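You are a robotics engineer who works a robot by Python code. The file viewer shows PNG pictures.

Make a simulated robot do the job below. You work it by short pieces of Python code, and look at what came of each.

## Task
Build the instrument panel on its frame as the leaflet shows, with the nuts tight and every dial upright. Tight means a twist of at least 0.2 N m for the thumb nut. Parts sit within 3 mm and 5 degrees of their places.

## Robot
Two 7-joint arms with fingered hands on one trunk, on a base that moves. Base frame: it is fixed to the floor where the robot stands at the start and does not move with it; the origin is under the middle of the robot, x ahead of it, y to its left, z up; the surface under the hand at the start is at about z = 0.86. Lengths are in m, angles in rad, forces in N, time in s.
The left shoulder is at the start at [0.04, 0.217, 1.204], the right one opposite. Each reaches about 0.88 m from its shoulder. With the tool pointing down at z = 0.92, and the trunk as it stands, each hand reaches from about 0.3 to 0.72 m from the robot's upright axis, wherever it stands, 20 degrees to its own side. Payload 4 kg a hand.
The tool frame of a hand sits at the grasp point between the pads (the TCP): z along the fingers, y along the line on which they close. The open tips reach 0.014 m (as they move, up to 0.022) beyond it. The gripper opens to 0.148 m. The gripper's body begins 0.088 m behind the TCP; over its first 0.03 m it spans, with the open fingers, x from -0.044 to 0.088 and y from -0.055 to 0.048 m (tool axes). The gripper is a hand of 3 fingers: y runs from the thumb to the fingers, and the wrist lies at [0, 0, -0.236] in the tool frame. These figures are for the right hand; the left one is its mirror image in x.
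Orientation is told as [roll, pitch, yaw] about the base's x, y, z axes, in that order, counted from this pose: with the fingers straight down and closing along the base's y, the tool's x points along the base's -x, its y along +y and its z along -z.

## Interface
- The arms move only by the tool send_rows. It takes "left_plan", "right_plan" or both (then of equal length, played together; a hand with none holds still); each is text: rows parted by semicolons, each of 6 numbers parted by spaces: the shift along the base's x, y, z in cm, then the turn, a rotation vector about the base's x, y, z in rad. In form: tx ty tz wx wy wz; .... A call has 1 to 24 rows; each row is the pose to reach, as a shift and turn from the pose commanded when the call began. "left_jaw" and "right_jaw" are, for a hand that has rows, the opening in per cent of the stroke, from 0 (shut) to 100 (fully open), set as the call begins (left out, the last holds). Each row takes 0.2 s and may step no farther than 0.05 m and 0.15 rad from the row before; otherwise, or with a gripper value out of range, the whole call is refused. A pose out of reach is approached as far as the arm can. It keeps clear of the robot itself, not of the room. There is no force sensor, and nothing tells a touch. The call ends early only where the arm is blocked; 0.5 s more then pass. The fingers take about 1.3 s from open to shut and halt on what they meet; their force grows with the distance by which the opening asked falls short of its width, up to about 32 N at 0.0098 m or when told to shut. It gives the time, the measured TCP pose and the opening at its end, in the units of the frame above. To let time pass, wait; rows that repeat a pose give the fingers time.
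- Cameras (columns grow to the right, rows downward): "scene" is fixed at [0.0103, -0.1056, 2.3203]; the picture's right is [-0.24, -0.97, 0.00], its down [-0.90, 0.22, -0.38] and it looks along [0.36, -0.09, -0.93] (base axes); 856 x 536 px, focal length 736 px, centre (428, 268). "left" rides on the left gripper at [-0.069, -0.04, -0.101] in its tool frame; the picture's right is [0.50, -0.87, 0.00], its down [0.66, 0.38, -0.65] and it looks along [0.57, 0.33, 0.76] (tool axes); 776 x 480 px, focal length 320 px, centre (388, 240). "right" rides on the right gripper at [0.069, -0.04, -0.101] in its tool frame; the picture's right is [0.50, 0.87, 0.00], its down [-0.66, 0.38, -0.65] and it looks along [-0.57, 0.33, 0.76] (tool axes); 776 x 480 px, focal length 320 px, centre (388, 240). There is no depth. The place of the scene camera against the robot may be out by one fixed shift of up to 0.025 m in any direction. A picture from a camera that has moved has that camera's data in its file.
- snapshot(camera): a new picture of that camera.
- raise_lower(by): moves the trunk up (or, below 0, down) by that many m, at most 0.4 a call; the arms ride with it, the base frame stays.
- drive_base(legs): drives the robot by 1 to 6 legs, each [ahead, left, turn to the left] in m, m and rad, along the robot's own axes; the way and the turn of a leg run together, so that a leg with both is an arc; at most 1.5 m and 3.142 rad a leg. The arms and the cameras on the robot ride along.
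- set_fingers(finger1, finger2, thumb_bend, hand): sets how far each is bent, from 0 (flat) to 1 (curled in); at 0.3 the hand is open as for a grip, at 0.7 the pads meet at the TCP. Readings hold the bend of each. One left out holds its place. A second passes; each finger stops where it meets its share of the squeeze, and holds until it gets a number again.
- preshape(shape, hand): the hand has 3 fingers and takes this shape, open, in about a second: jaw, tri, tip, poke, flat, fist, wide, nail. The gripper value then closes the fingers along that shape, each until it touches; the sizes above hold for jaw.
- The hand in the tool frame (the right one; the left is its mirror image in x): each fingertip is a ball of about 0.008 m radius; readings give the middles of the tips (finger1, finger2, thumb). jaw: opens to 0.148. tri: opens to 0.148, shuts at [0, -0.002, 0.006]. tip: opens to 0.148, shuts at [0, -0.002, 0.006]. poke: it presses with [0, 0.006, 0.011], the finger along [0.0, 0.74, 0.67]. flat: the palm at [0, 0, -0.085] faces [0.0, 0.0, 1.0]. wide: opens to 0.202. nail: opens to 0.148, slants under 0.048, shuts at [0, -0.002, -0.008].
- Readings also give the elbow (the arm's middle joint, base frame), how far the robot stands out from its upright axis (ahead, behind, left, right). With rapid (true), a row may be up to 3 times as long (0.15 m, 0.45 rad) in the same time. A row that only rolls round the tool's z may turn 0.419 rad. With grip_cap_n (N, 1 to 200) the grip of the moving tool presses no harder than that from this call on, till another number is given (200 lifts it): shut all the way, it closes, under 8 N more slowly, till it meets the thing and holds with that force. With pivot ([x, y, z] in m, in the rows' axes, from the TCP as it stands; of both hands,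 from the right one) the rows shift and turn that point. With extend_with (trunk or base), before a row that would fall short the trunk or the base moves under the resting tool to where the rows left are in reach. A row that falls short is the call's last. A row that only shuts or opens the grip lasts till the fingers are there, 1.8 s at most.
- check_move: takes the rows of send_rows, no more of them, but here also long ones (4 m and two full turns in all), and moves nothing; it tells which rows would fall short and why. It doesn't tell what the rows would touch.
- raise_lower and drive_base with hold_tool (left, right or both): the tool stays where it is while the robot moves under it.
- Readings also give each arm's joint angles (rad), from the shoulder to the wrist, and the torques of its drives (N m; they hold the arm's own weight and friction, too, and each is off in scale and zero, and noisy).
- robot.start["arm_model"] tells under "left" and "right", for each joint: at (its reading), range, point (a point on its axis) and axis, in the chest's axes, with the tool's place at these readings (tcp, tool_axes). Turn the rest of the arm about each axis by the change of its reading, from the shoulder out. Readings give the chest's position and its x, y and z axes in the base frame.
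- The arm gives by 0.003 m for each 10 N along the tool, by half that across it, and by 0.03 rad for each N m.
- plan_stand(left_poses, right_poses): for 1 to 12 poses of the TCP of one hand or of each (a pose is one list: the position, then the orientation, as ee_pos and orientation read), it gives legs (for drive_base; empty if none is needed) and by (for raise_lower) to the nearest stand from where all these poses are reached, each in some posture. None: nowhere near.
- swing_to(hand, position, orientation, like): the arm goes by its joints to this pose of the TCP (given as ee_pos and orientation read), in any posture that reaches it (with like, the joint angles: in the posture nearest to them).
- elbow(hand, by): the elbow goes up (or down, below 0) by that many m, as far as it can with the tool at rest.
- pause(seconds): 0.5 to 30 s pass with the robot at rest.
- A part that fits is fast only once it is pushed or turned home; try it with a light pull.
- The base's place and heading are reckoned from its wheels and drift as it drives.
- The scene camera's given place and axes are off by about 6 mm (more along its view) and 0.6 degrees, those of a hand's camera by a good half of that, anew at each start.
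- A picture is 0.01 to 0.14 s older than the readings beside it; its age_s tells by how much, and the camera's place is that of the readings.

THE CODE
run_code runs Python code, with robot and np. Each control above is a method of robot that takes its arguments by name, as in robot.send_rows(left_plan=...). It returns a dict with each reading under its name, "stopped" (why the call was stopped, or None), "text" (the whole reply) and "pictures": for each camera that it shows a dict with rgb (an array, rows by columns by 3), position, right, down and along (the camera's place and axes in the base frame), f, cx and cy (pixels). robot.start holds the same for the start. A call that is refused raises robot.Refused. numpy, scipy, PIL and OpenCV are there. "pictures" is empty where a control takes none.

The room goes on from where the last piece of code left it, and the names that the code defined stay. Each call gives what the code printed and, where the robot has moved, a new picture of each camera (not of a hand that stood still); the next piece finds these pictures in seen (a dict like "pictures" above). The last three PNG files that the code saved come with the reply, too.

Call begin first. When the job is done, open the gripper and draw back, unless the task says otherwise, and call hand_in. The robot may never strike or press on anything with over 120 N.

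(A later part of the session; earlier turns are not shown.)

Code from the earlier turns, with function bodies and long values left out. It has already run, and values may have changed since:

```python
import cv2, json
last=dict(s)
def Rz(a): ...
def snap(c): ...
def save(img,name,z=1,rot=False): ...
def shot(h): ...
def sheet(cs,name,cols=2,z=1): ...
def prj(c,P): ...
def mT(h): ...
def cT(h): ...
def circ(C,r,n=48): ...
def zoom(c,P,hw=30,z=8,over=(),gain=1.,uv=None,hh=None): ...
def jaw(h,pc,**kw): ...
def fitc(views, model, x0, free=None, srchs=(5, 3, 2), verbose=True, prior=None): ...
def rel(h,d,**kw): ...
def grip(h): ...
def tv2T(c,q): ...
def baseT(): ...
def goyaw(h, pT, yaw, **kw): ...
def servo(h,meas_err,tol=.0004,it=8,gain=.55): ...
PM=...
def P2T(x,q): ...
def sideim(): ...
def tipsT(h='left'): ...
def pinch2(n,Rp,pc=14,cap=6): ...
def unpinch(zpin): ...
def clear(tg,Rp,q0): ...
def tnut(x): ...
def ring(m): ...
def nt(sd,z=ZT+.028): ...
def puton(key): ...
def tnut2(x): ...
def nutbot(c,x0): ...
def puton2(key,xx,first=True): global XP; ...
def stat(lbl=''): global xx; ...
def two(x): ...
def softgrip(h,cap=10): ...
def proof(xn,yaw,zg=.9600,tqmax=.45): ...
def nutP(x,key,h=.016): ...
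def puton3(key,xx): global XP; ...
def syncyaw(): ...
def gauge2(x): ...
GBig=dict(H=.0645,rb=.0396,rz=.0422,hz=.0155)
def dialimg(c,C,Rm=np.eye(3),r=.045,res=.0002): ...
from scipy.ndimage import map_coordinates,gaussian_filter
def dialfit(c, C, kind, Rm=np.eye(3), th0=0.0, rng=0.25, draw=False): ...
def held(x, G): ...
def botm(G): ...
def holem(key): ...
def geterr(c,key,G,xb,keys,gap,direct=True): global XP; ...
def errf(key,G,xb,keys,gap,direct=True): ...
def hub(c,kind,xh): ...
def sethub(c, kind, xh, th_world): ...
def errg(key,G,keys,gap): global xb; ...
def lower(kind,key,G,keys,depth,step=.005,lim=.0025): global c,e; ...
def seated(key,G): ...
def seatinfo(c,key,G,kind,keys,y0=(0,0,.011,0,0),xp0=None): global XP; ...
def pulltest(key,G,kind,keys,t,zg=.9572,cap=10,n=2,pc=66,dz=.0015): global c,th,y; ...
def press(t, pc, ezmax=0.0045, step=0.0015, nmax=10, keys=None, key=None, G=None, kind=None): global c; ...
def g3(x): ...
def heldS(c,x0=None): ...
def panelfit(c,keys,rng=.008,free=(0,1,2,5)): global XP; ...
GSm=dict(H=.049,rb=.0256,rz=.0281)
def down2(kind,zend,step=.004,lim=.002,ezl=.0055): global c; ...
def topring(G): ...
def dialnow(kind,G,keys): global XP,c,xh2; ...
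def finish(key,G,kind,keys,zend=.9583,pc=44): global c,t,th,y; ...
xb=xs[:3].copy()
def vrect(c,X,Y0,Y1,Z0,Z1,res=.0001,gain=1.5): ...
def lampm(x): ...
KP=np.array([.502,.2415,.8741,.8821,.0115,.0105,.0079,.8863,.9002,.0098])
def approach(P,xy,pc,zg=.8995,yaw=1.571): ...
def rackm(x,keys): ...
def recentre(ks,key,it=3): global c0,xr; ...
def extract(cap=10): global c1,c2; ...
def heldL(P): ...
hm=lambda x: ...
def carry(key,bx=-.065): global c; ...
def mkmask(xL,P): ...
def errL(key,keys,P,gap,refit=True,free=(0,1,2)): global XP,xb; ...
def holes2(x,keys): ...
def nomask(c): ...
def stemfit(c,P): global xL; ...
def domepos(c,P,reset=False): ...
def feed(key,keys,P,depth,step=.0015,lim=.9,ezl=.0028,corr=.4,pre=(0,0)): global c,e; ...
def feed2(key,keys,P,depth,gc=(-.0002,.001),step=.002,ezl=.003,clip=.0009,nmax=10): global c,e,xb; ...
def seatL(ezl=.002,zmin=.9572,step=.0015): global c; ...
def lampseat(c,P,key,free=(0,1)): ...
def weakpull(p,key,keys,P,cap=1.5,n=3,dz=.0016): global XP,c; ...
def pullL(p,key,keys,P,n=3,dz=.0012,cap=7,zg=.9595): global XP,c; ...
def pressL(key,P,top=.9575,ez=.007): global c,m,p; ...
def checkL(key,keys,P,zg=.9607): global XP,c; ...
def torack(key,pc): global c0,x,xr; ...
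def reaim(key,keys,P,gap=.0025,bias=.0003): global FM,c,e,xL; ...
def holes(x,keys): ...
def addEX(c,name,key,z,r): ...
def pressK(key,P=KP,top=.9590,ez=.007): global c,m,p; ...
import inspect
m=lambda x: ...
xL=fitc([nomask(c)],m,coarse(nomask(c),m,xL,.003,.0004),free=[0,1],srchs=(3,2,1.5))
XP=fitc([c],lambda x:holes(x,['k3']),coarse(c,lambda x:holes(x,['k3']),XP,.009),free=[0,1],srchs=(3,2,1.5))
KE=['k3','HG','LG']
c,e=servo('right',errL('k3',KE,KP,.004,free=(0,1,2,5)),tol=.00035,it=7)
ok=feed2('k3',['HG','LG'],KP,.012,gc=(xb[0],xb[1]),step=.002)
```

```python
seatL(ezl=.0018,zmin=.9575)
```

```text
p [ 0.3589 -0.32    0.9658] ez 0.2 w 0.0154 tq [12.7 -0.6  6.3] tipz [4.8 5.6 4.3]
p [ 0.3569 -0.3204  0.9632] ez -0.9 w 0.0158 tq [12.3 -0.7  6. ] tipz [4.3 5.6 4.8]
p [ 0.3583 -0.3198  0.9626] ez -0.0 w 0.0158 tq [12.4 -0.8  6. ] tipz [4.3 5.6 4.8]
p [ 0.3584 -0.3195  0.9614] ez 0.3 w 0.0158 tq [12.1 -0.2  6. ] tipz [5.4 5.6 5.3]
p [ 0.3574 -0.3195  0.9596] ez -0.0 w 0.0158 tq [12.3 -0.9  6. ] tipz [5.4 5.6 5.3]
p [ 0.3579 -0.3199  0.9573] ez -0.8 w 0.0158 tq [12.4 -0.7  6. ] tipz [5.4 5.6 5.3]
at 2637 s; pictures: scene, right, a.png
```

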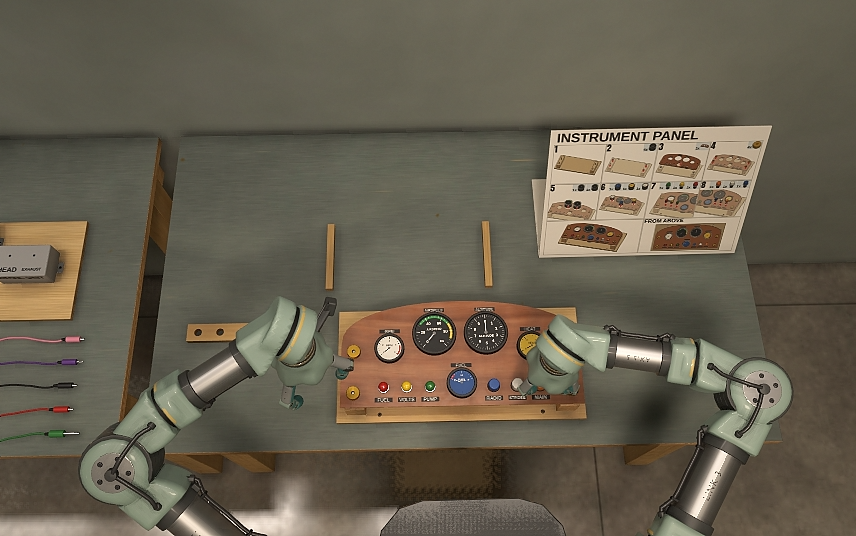

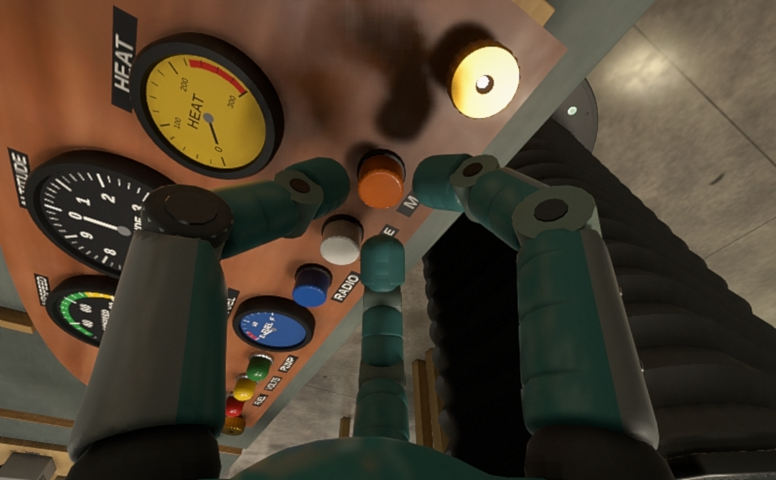

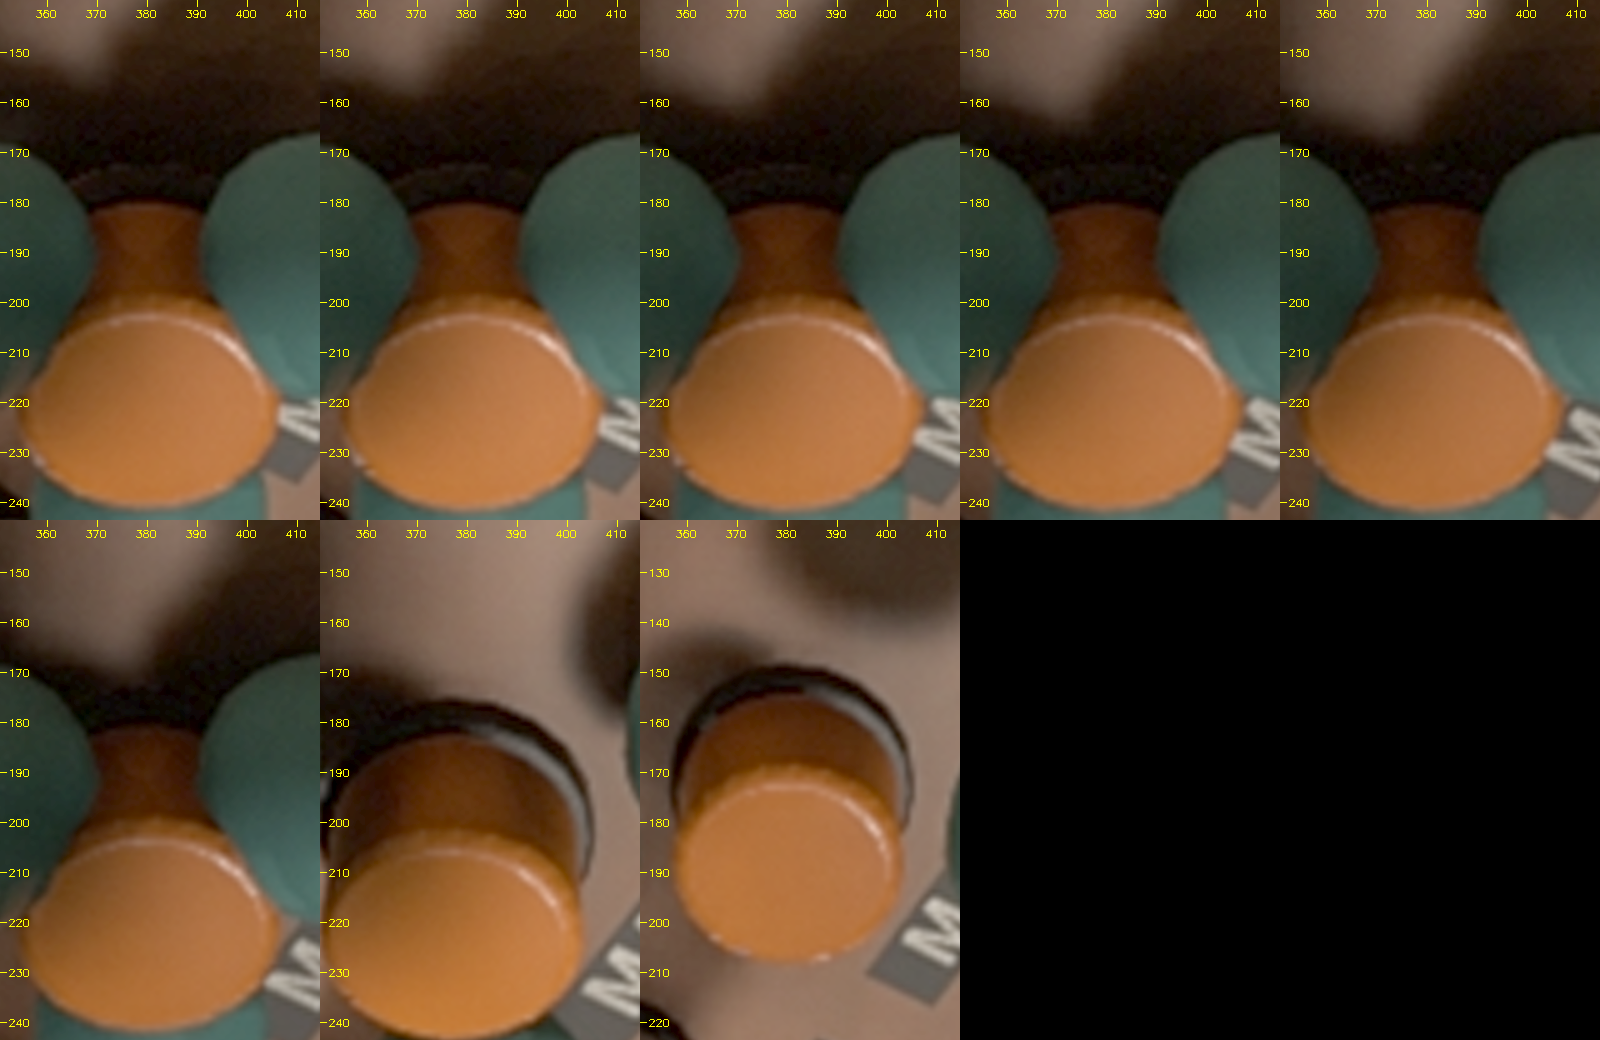

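```python
cp=pressK('k3')
```

```text
fit [ 0.3575 -0.3181  0.9335  0.9415  0.0115  0.0105  0.0079  0.9457  0.9596  0.0098] n 64 med 0.36 in 0.73
[-0.265   0.9708 -0.6   ]
z 0.9743 ez -0.2 dq [-0.97  0.15 -0.45  0.32] rad [6.  5.6 4.8] tipz [5.4 4.8 5.1]
z 0.9741 ez 1.6 dq [-2.25 -0.95 -1.21  0.87] rad [6.  5.6 4.8] tipz [5.4 4.8 5.1]
z 0.9740 ez 3.5 dq [-3.32 -1.32 -2.58  0.87] rad [6.  5.6 4.8] tipz [5.4 4.8 5.1]
z 0.9739 ez 5.4 dq [-5.19 -0.62 -3.98  1.08] rad [6.  5.6 4.8] tipz [5.4 4.8 5.1]
z 0.9738 ez 7.3 dq [-6.21 -1.16 -5.28  0.62] rad [6.  5.6 4.8] tipz [5.4 4.8 5.1]
fit [ 0.3575 -0.3186  0.9335  0.9415  0.0115  0.0105  0.0079  0.9457  0.9596  0.0098] n 63 med 0.38 in 0.81
at 2646 s; pictures: scene, right
```

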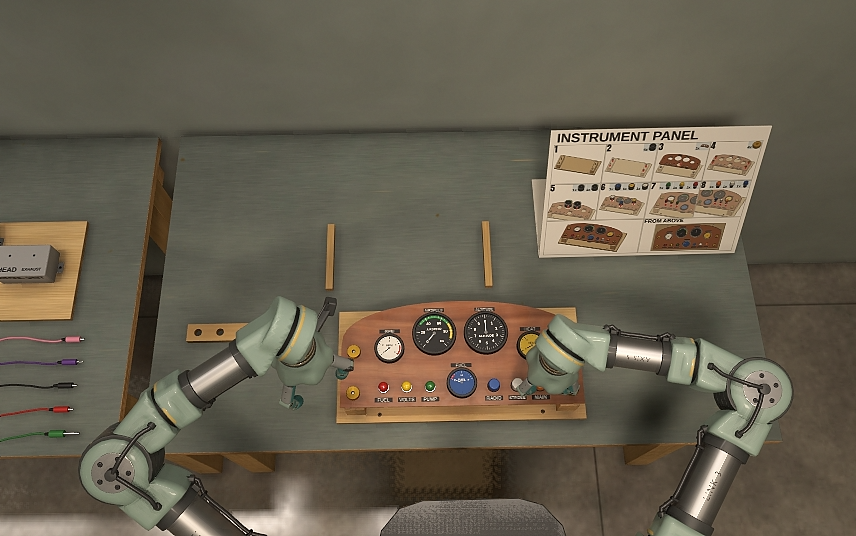

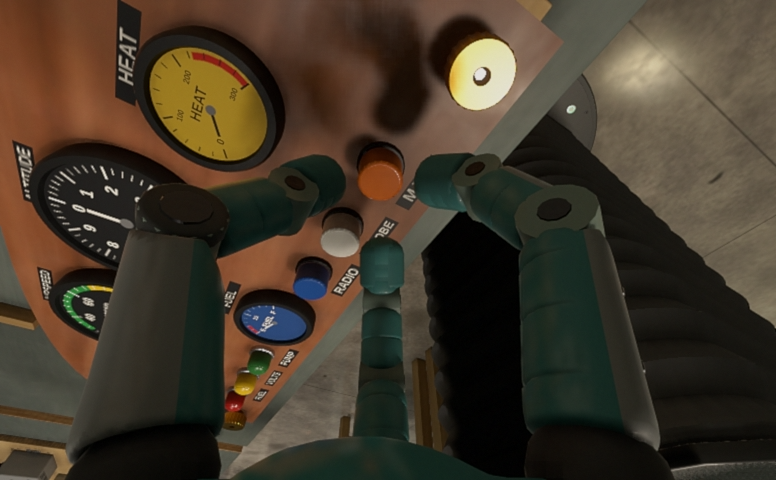

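```python
rel('right',[0,0,1.01-cT('right')[2]],step=.02)
goyaw('right',[.49,-.27,1.01],2.62,step=.025,jaw=66,hold=1)
goyaw('right',[.49,-.27,.985],2.62,step=.012,hold=2)
c=shot('right'); print(mT('right')[0])
k2=P2T(XP,[*PM['k2'][:2],0.008])
save(zoom(c,k2,90,8,gain=1.5,hh=55),'a.png')
```

```text
[ 0.4908 -0.273   0.9848]
at 2650 s; pictures: scene, right, a.png
```

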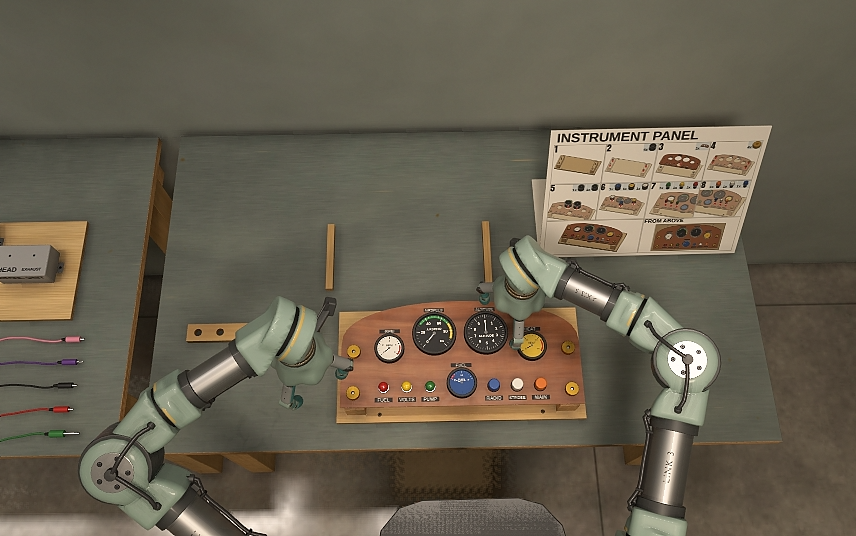

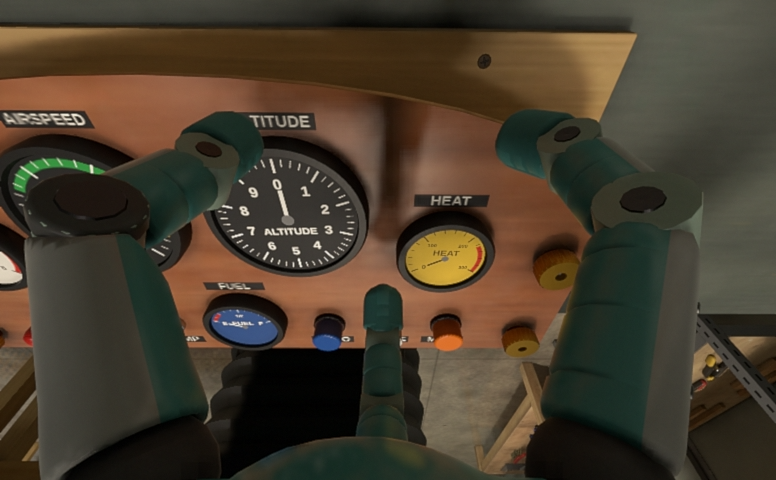

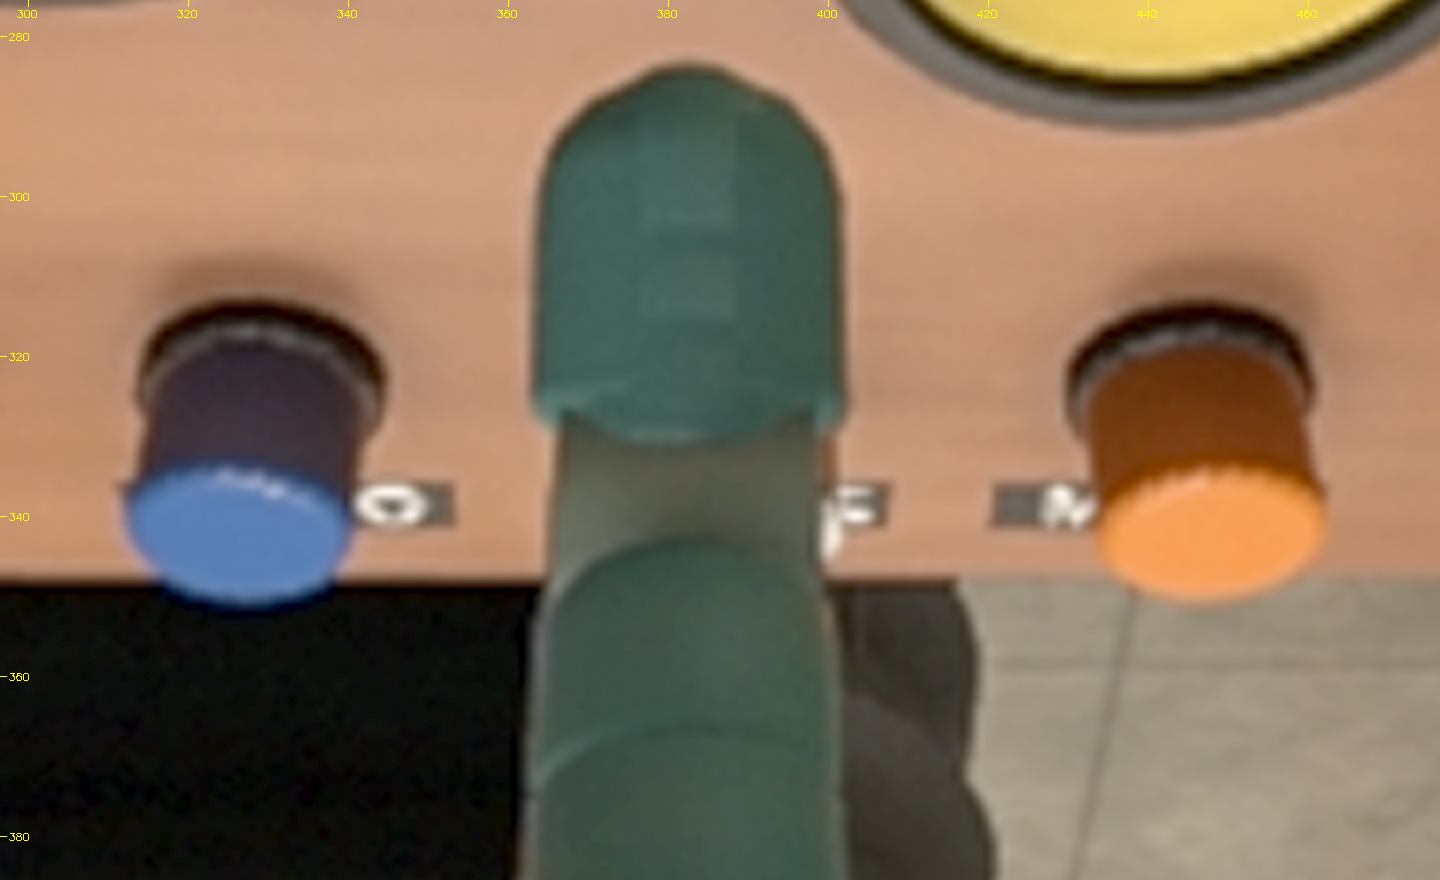

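```python
goyaw('right',[.49,-.245,.985],2.62,step=.012,hold=2)
cA=shot('right')
imA=zoom(cA,k2,90,8,gain=1.5,hh=35)
goyaw('right',[.49,-.245,1.01],2.62,step=.012,hold=0)
goyaw('right',[.47,-.09,1.01],2.62,step=.025,hold=2)
cB=shot('right'); print(mT('right')[0])
l2=P2T(XP,[*PM['l2'][:2],0.008])
imB=zoom(cB,l2,90,8,gain=1.5,hh=35)
sheet([imA,imB],'a.png',1)
```

```text
[ 0.4706 -0.092   1.0093]
at 2655 s; pictures: scene, right, a.png
```

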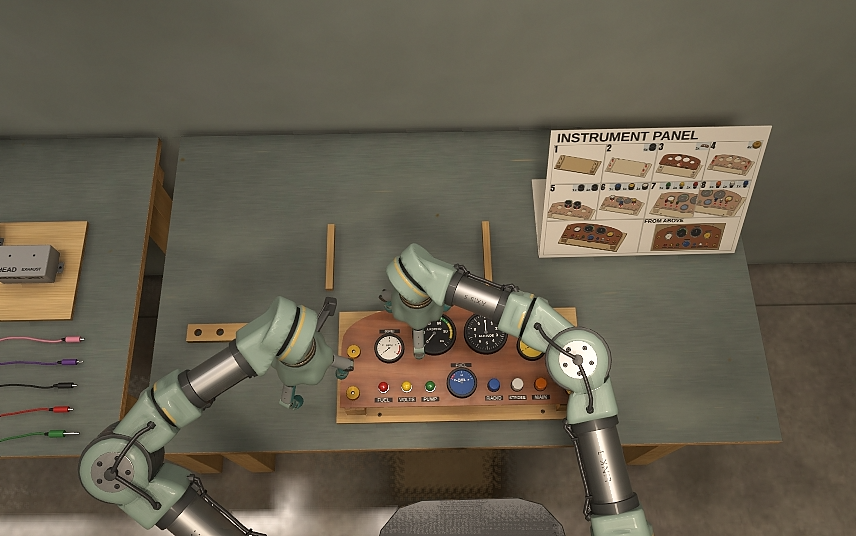

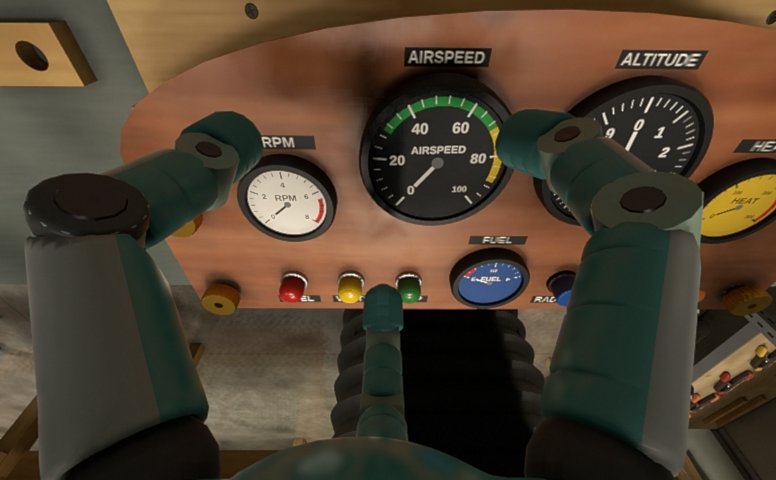

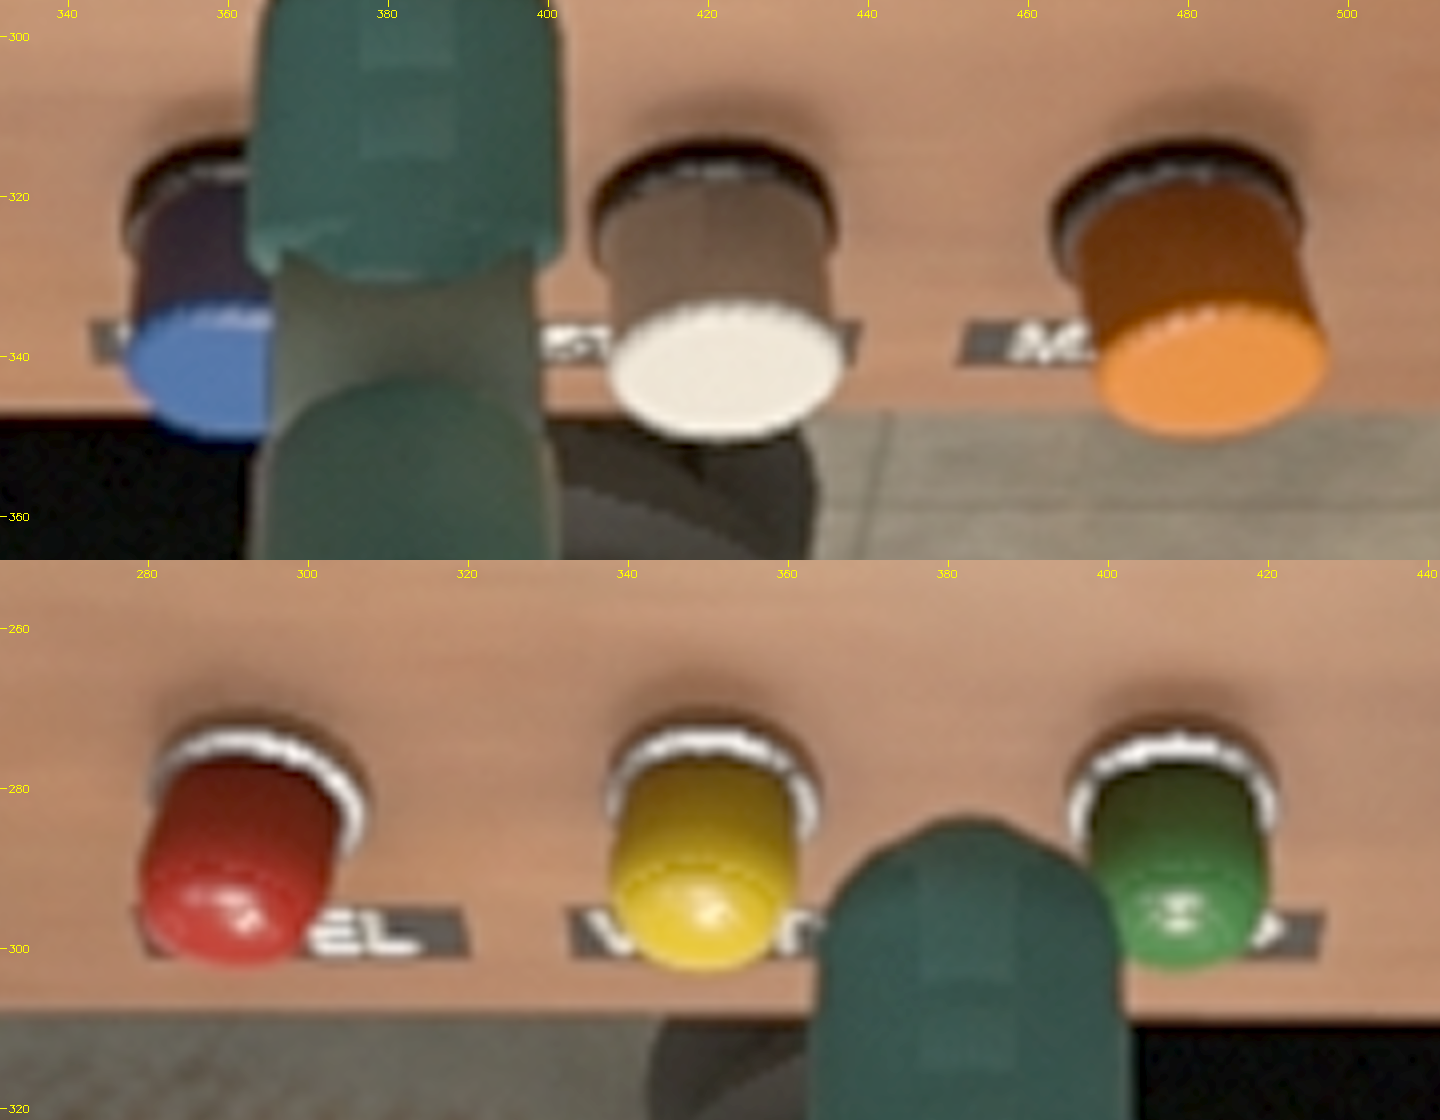

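```python
def edgeyaw(c,ys):
    # front edge of the panel in the picture: strongest change across X'
    G=c['rgb'].astype(float); pts=[]
    for y in ys:
        xs=np.arange(-.035,-.008,.0002); P=np.array([P2T(XP,[x,y,0]) for x in xs]); uv=prj(c,P)
        v=np.stack([map_coordinates(G[...,k],[uv[:,1],uv[:,0]],order=1) for k in range(3)],1); r=gaussian_filter(v[:,0]-v[:,2],2); g=np.gradient(r); i=g.argmax()
        pts.append((y,xs[i],g[i]))
    return np.array(pts)
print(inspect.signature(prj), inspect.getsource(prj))
ims=[]
for cc,ks in((cB,[('rpm',GSm),('air',GBig),('fuel',GSm)]),(cA,[('alt',GBig),('heat',GSm)])):
    for key,G in ks:
        try:
            y=fitc([cc],seated(key,G),(0,0,.011,0,0),free=[0,1],srchs=(6,4,2,1.5))
            t=P2T(XP,[PM[key][0]+y[0],PM[key][1]+y[1],y[2]]); th=dialfit(cc,t-[0,0,.002],key,Rz(XP[5])); print(key,'dial deg %.2f'%np.degrees(th),np.round(dialfit.info,4)); ims.append(cv2.resize(dialfit.pic,(450,450)))
        except Exception as ex: print(key,ex)
sheet(ims,'a.png',3)
```

```text
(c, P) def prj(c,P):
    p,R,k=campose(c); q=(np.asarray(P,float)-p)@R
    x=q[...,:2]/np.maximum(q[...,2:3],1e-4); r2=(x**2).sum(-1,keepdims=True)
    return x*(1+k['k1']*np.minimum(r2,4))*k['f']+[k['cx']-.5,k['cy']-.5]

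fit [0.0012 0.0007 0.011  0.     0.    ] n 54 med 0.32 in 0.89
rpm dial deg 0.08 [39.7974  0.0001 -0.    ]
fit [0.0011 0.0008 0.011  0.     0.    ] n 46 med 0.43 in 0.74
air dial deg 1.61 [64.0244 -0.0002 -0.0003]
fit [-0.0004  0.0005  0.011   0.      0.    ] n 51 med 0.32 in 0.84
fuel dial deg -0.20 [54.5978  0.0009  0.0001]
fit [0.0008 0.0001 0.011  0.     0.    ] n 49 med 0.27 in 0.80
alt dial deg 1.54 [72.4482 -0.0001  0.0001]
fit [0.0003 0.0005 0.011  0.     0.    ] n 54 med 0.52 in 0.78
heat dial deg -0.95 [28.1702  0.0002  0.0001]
at 2655 s; pictures: a.png
```

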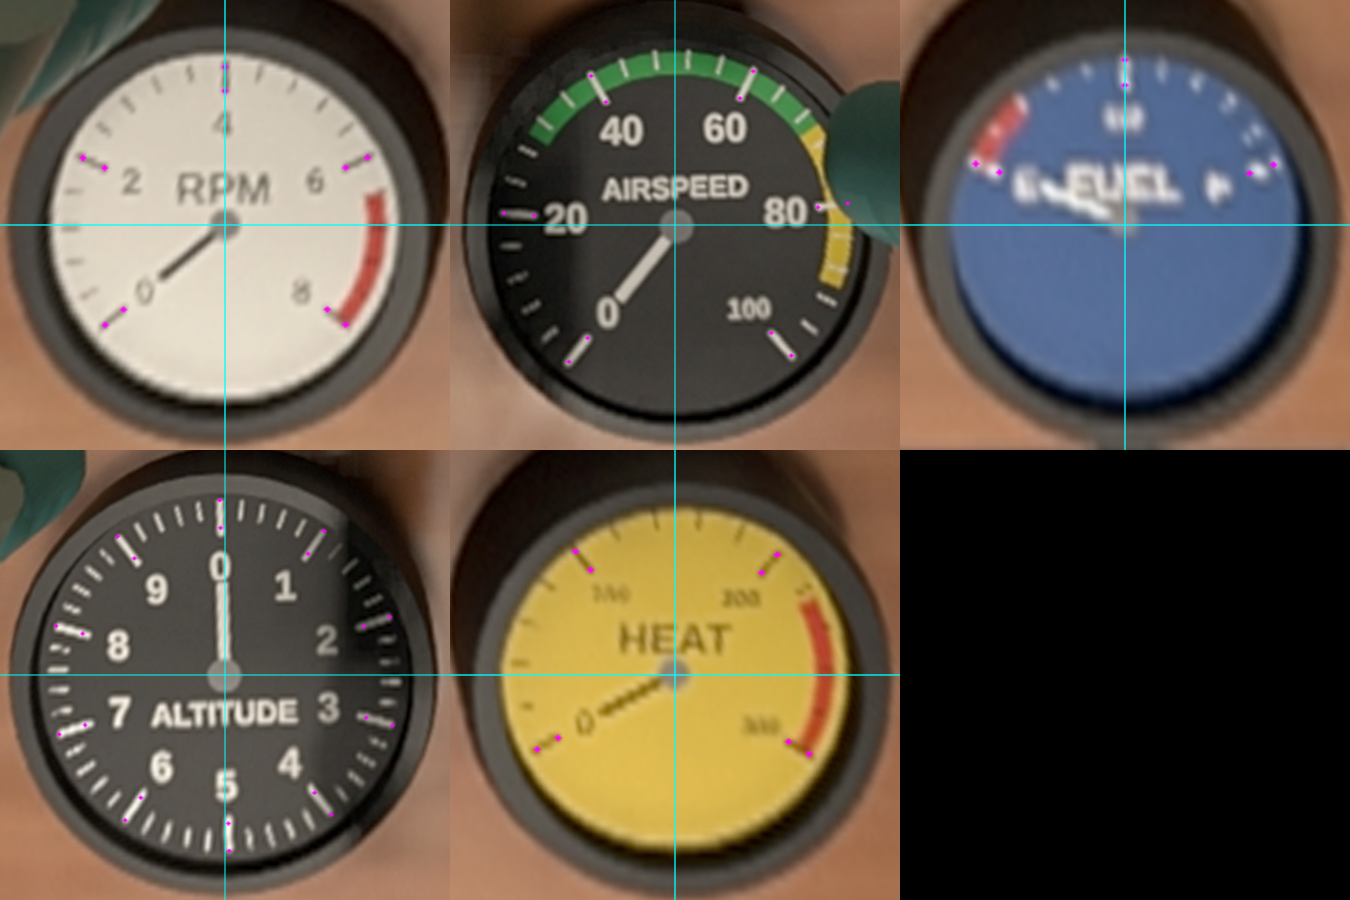

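```python
rel('right',[0,0,1.12-cT('right')[2]],step=.025)
b=baseT(); goyaw('right',[b[0]+.40,b[1]-.36,1.14],1.571,step=.03,jaw=100,hold=2)
print(mT('right')[0], mT('left')[0], b)
cs=snap('scene') if 'snap' in globals() else None
s=robot.snapshot(camera='scene')['pictures']['scene']['rgb']
from PIL import Image
A=Image.fromarray(s[115:265,525:785]).resize((1560,900),Image.BICUBIC); B=Image.fromarray(s[285:435,330:590]).resize((1560,900),Image.BICUBIC)
A.save('a.png'); B.save('b.png')
```

```text
[ 0.3293 -0.536   1.1408] [0.3456 0.0854 1.1176] [-0.0728 -0.1735  0.0009]
at 2661 s; pictures: scene, right, a.png, b.png
```

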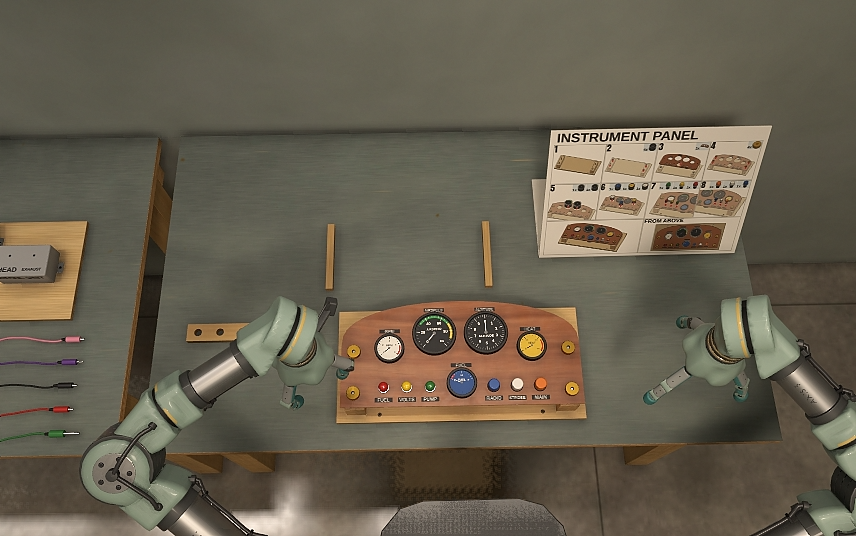

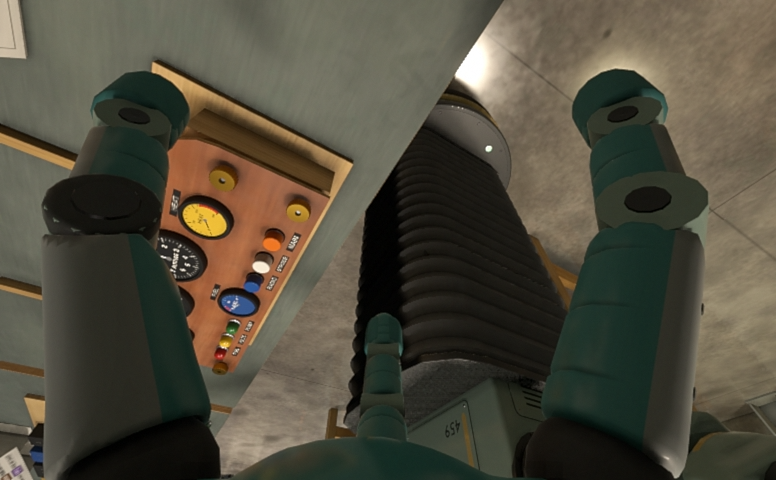

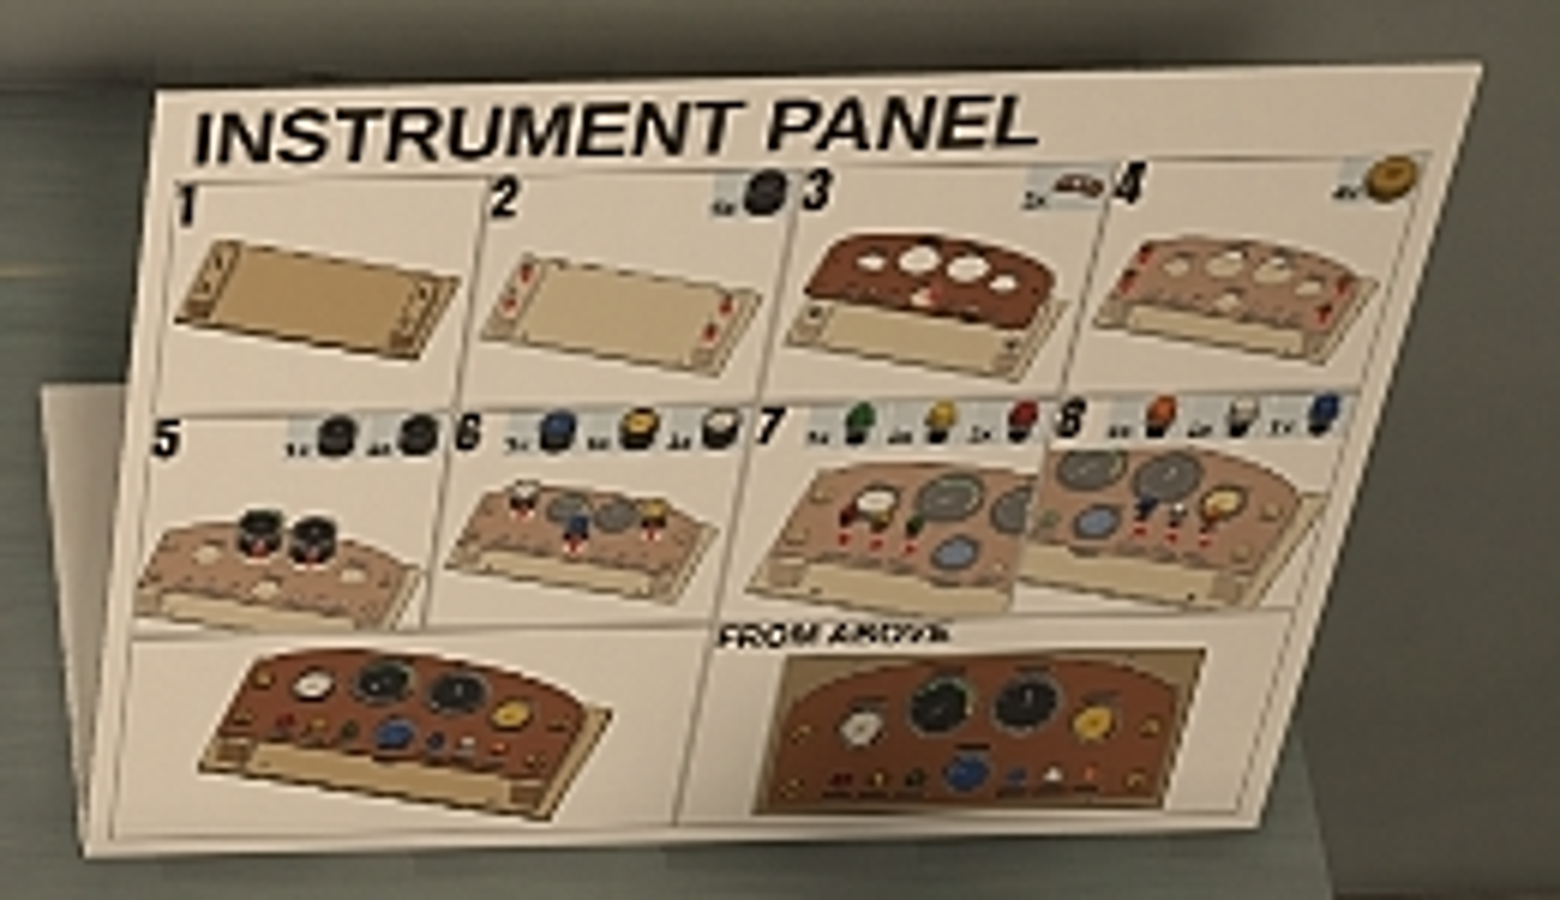

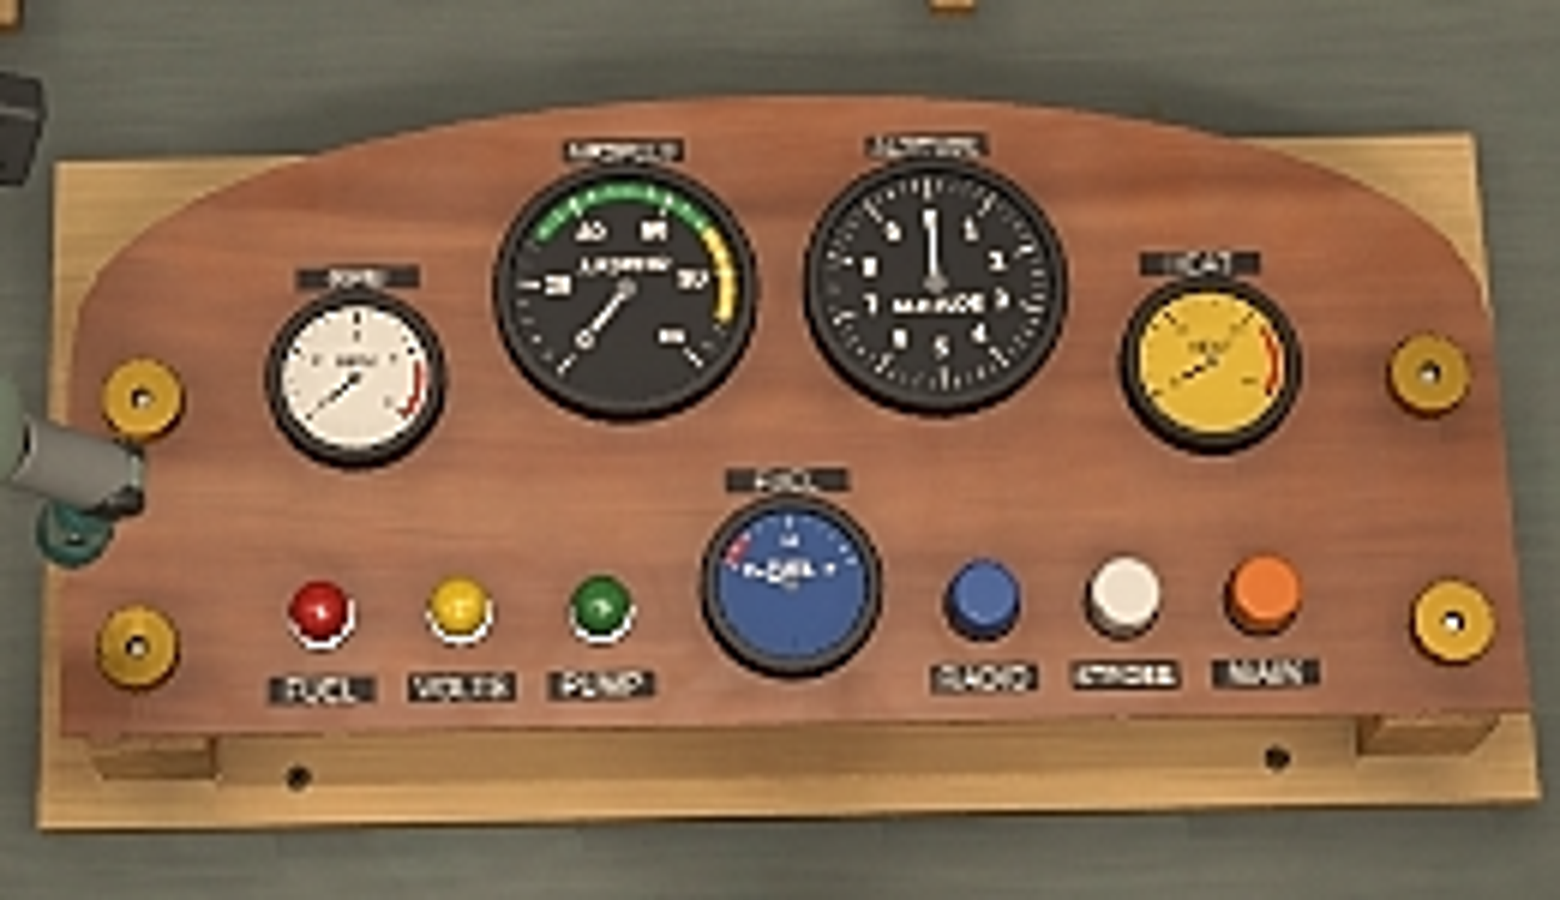

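```python
jaw('left',100)
rel('left',[-.03,.11,.025],step=.025,hold=2)
print(mT('left')[0], mT('right')[0], last['left_width'], last['right_width'])
r=robot.pause(seconds=2)
```

```text
[0.3146 0.1954 1.1418] [ 0.3296 -0.536   1.1387] 0.147 0.1475
at 2666 s; pictures: scene, left
```

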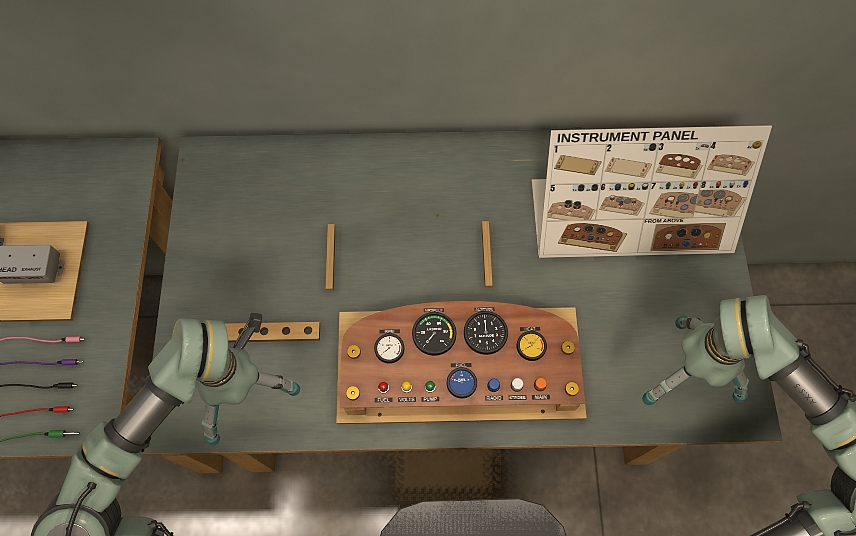

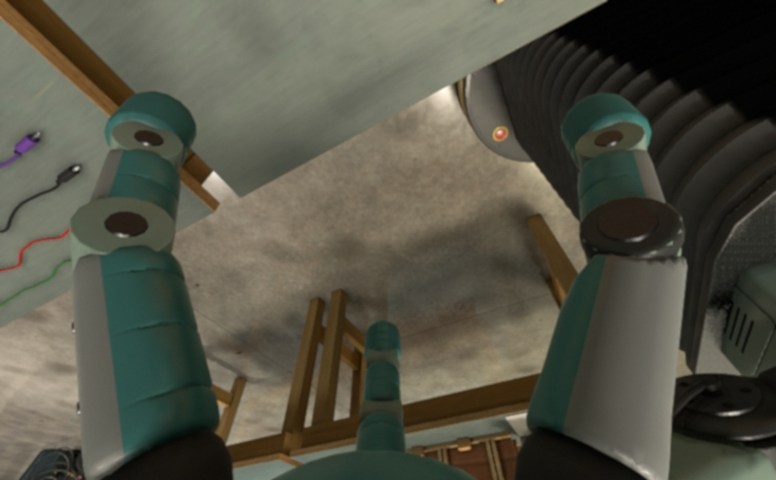

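Request:
hand_in()

```text
Handed in.
```

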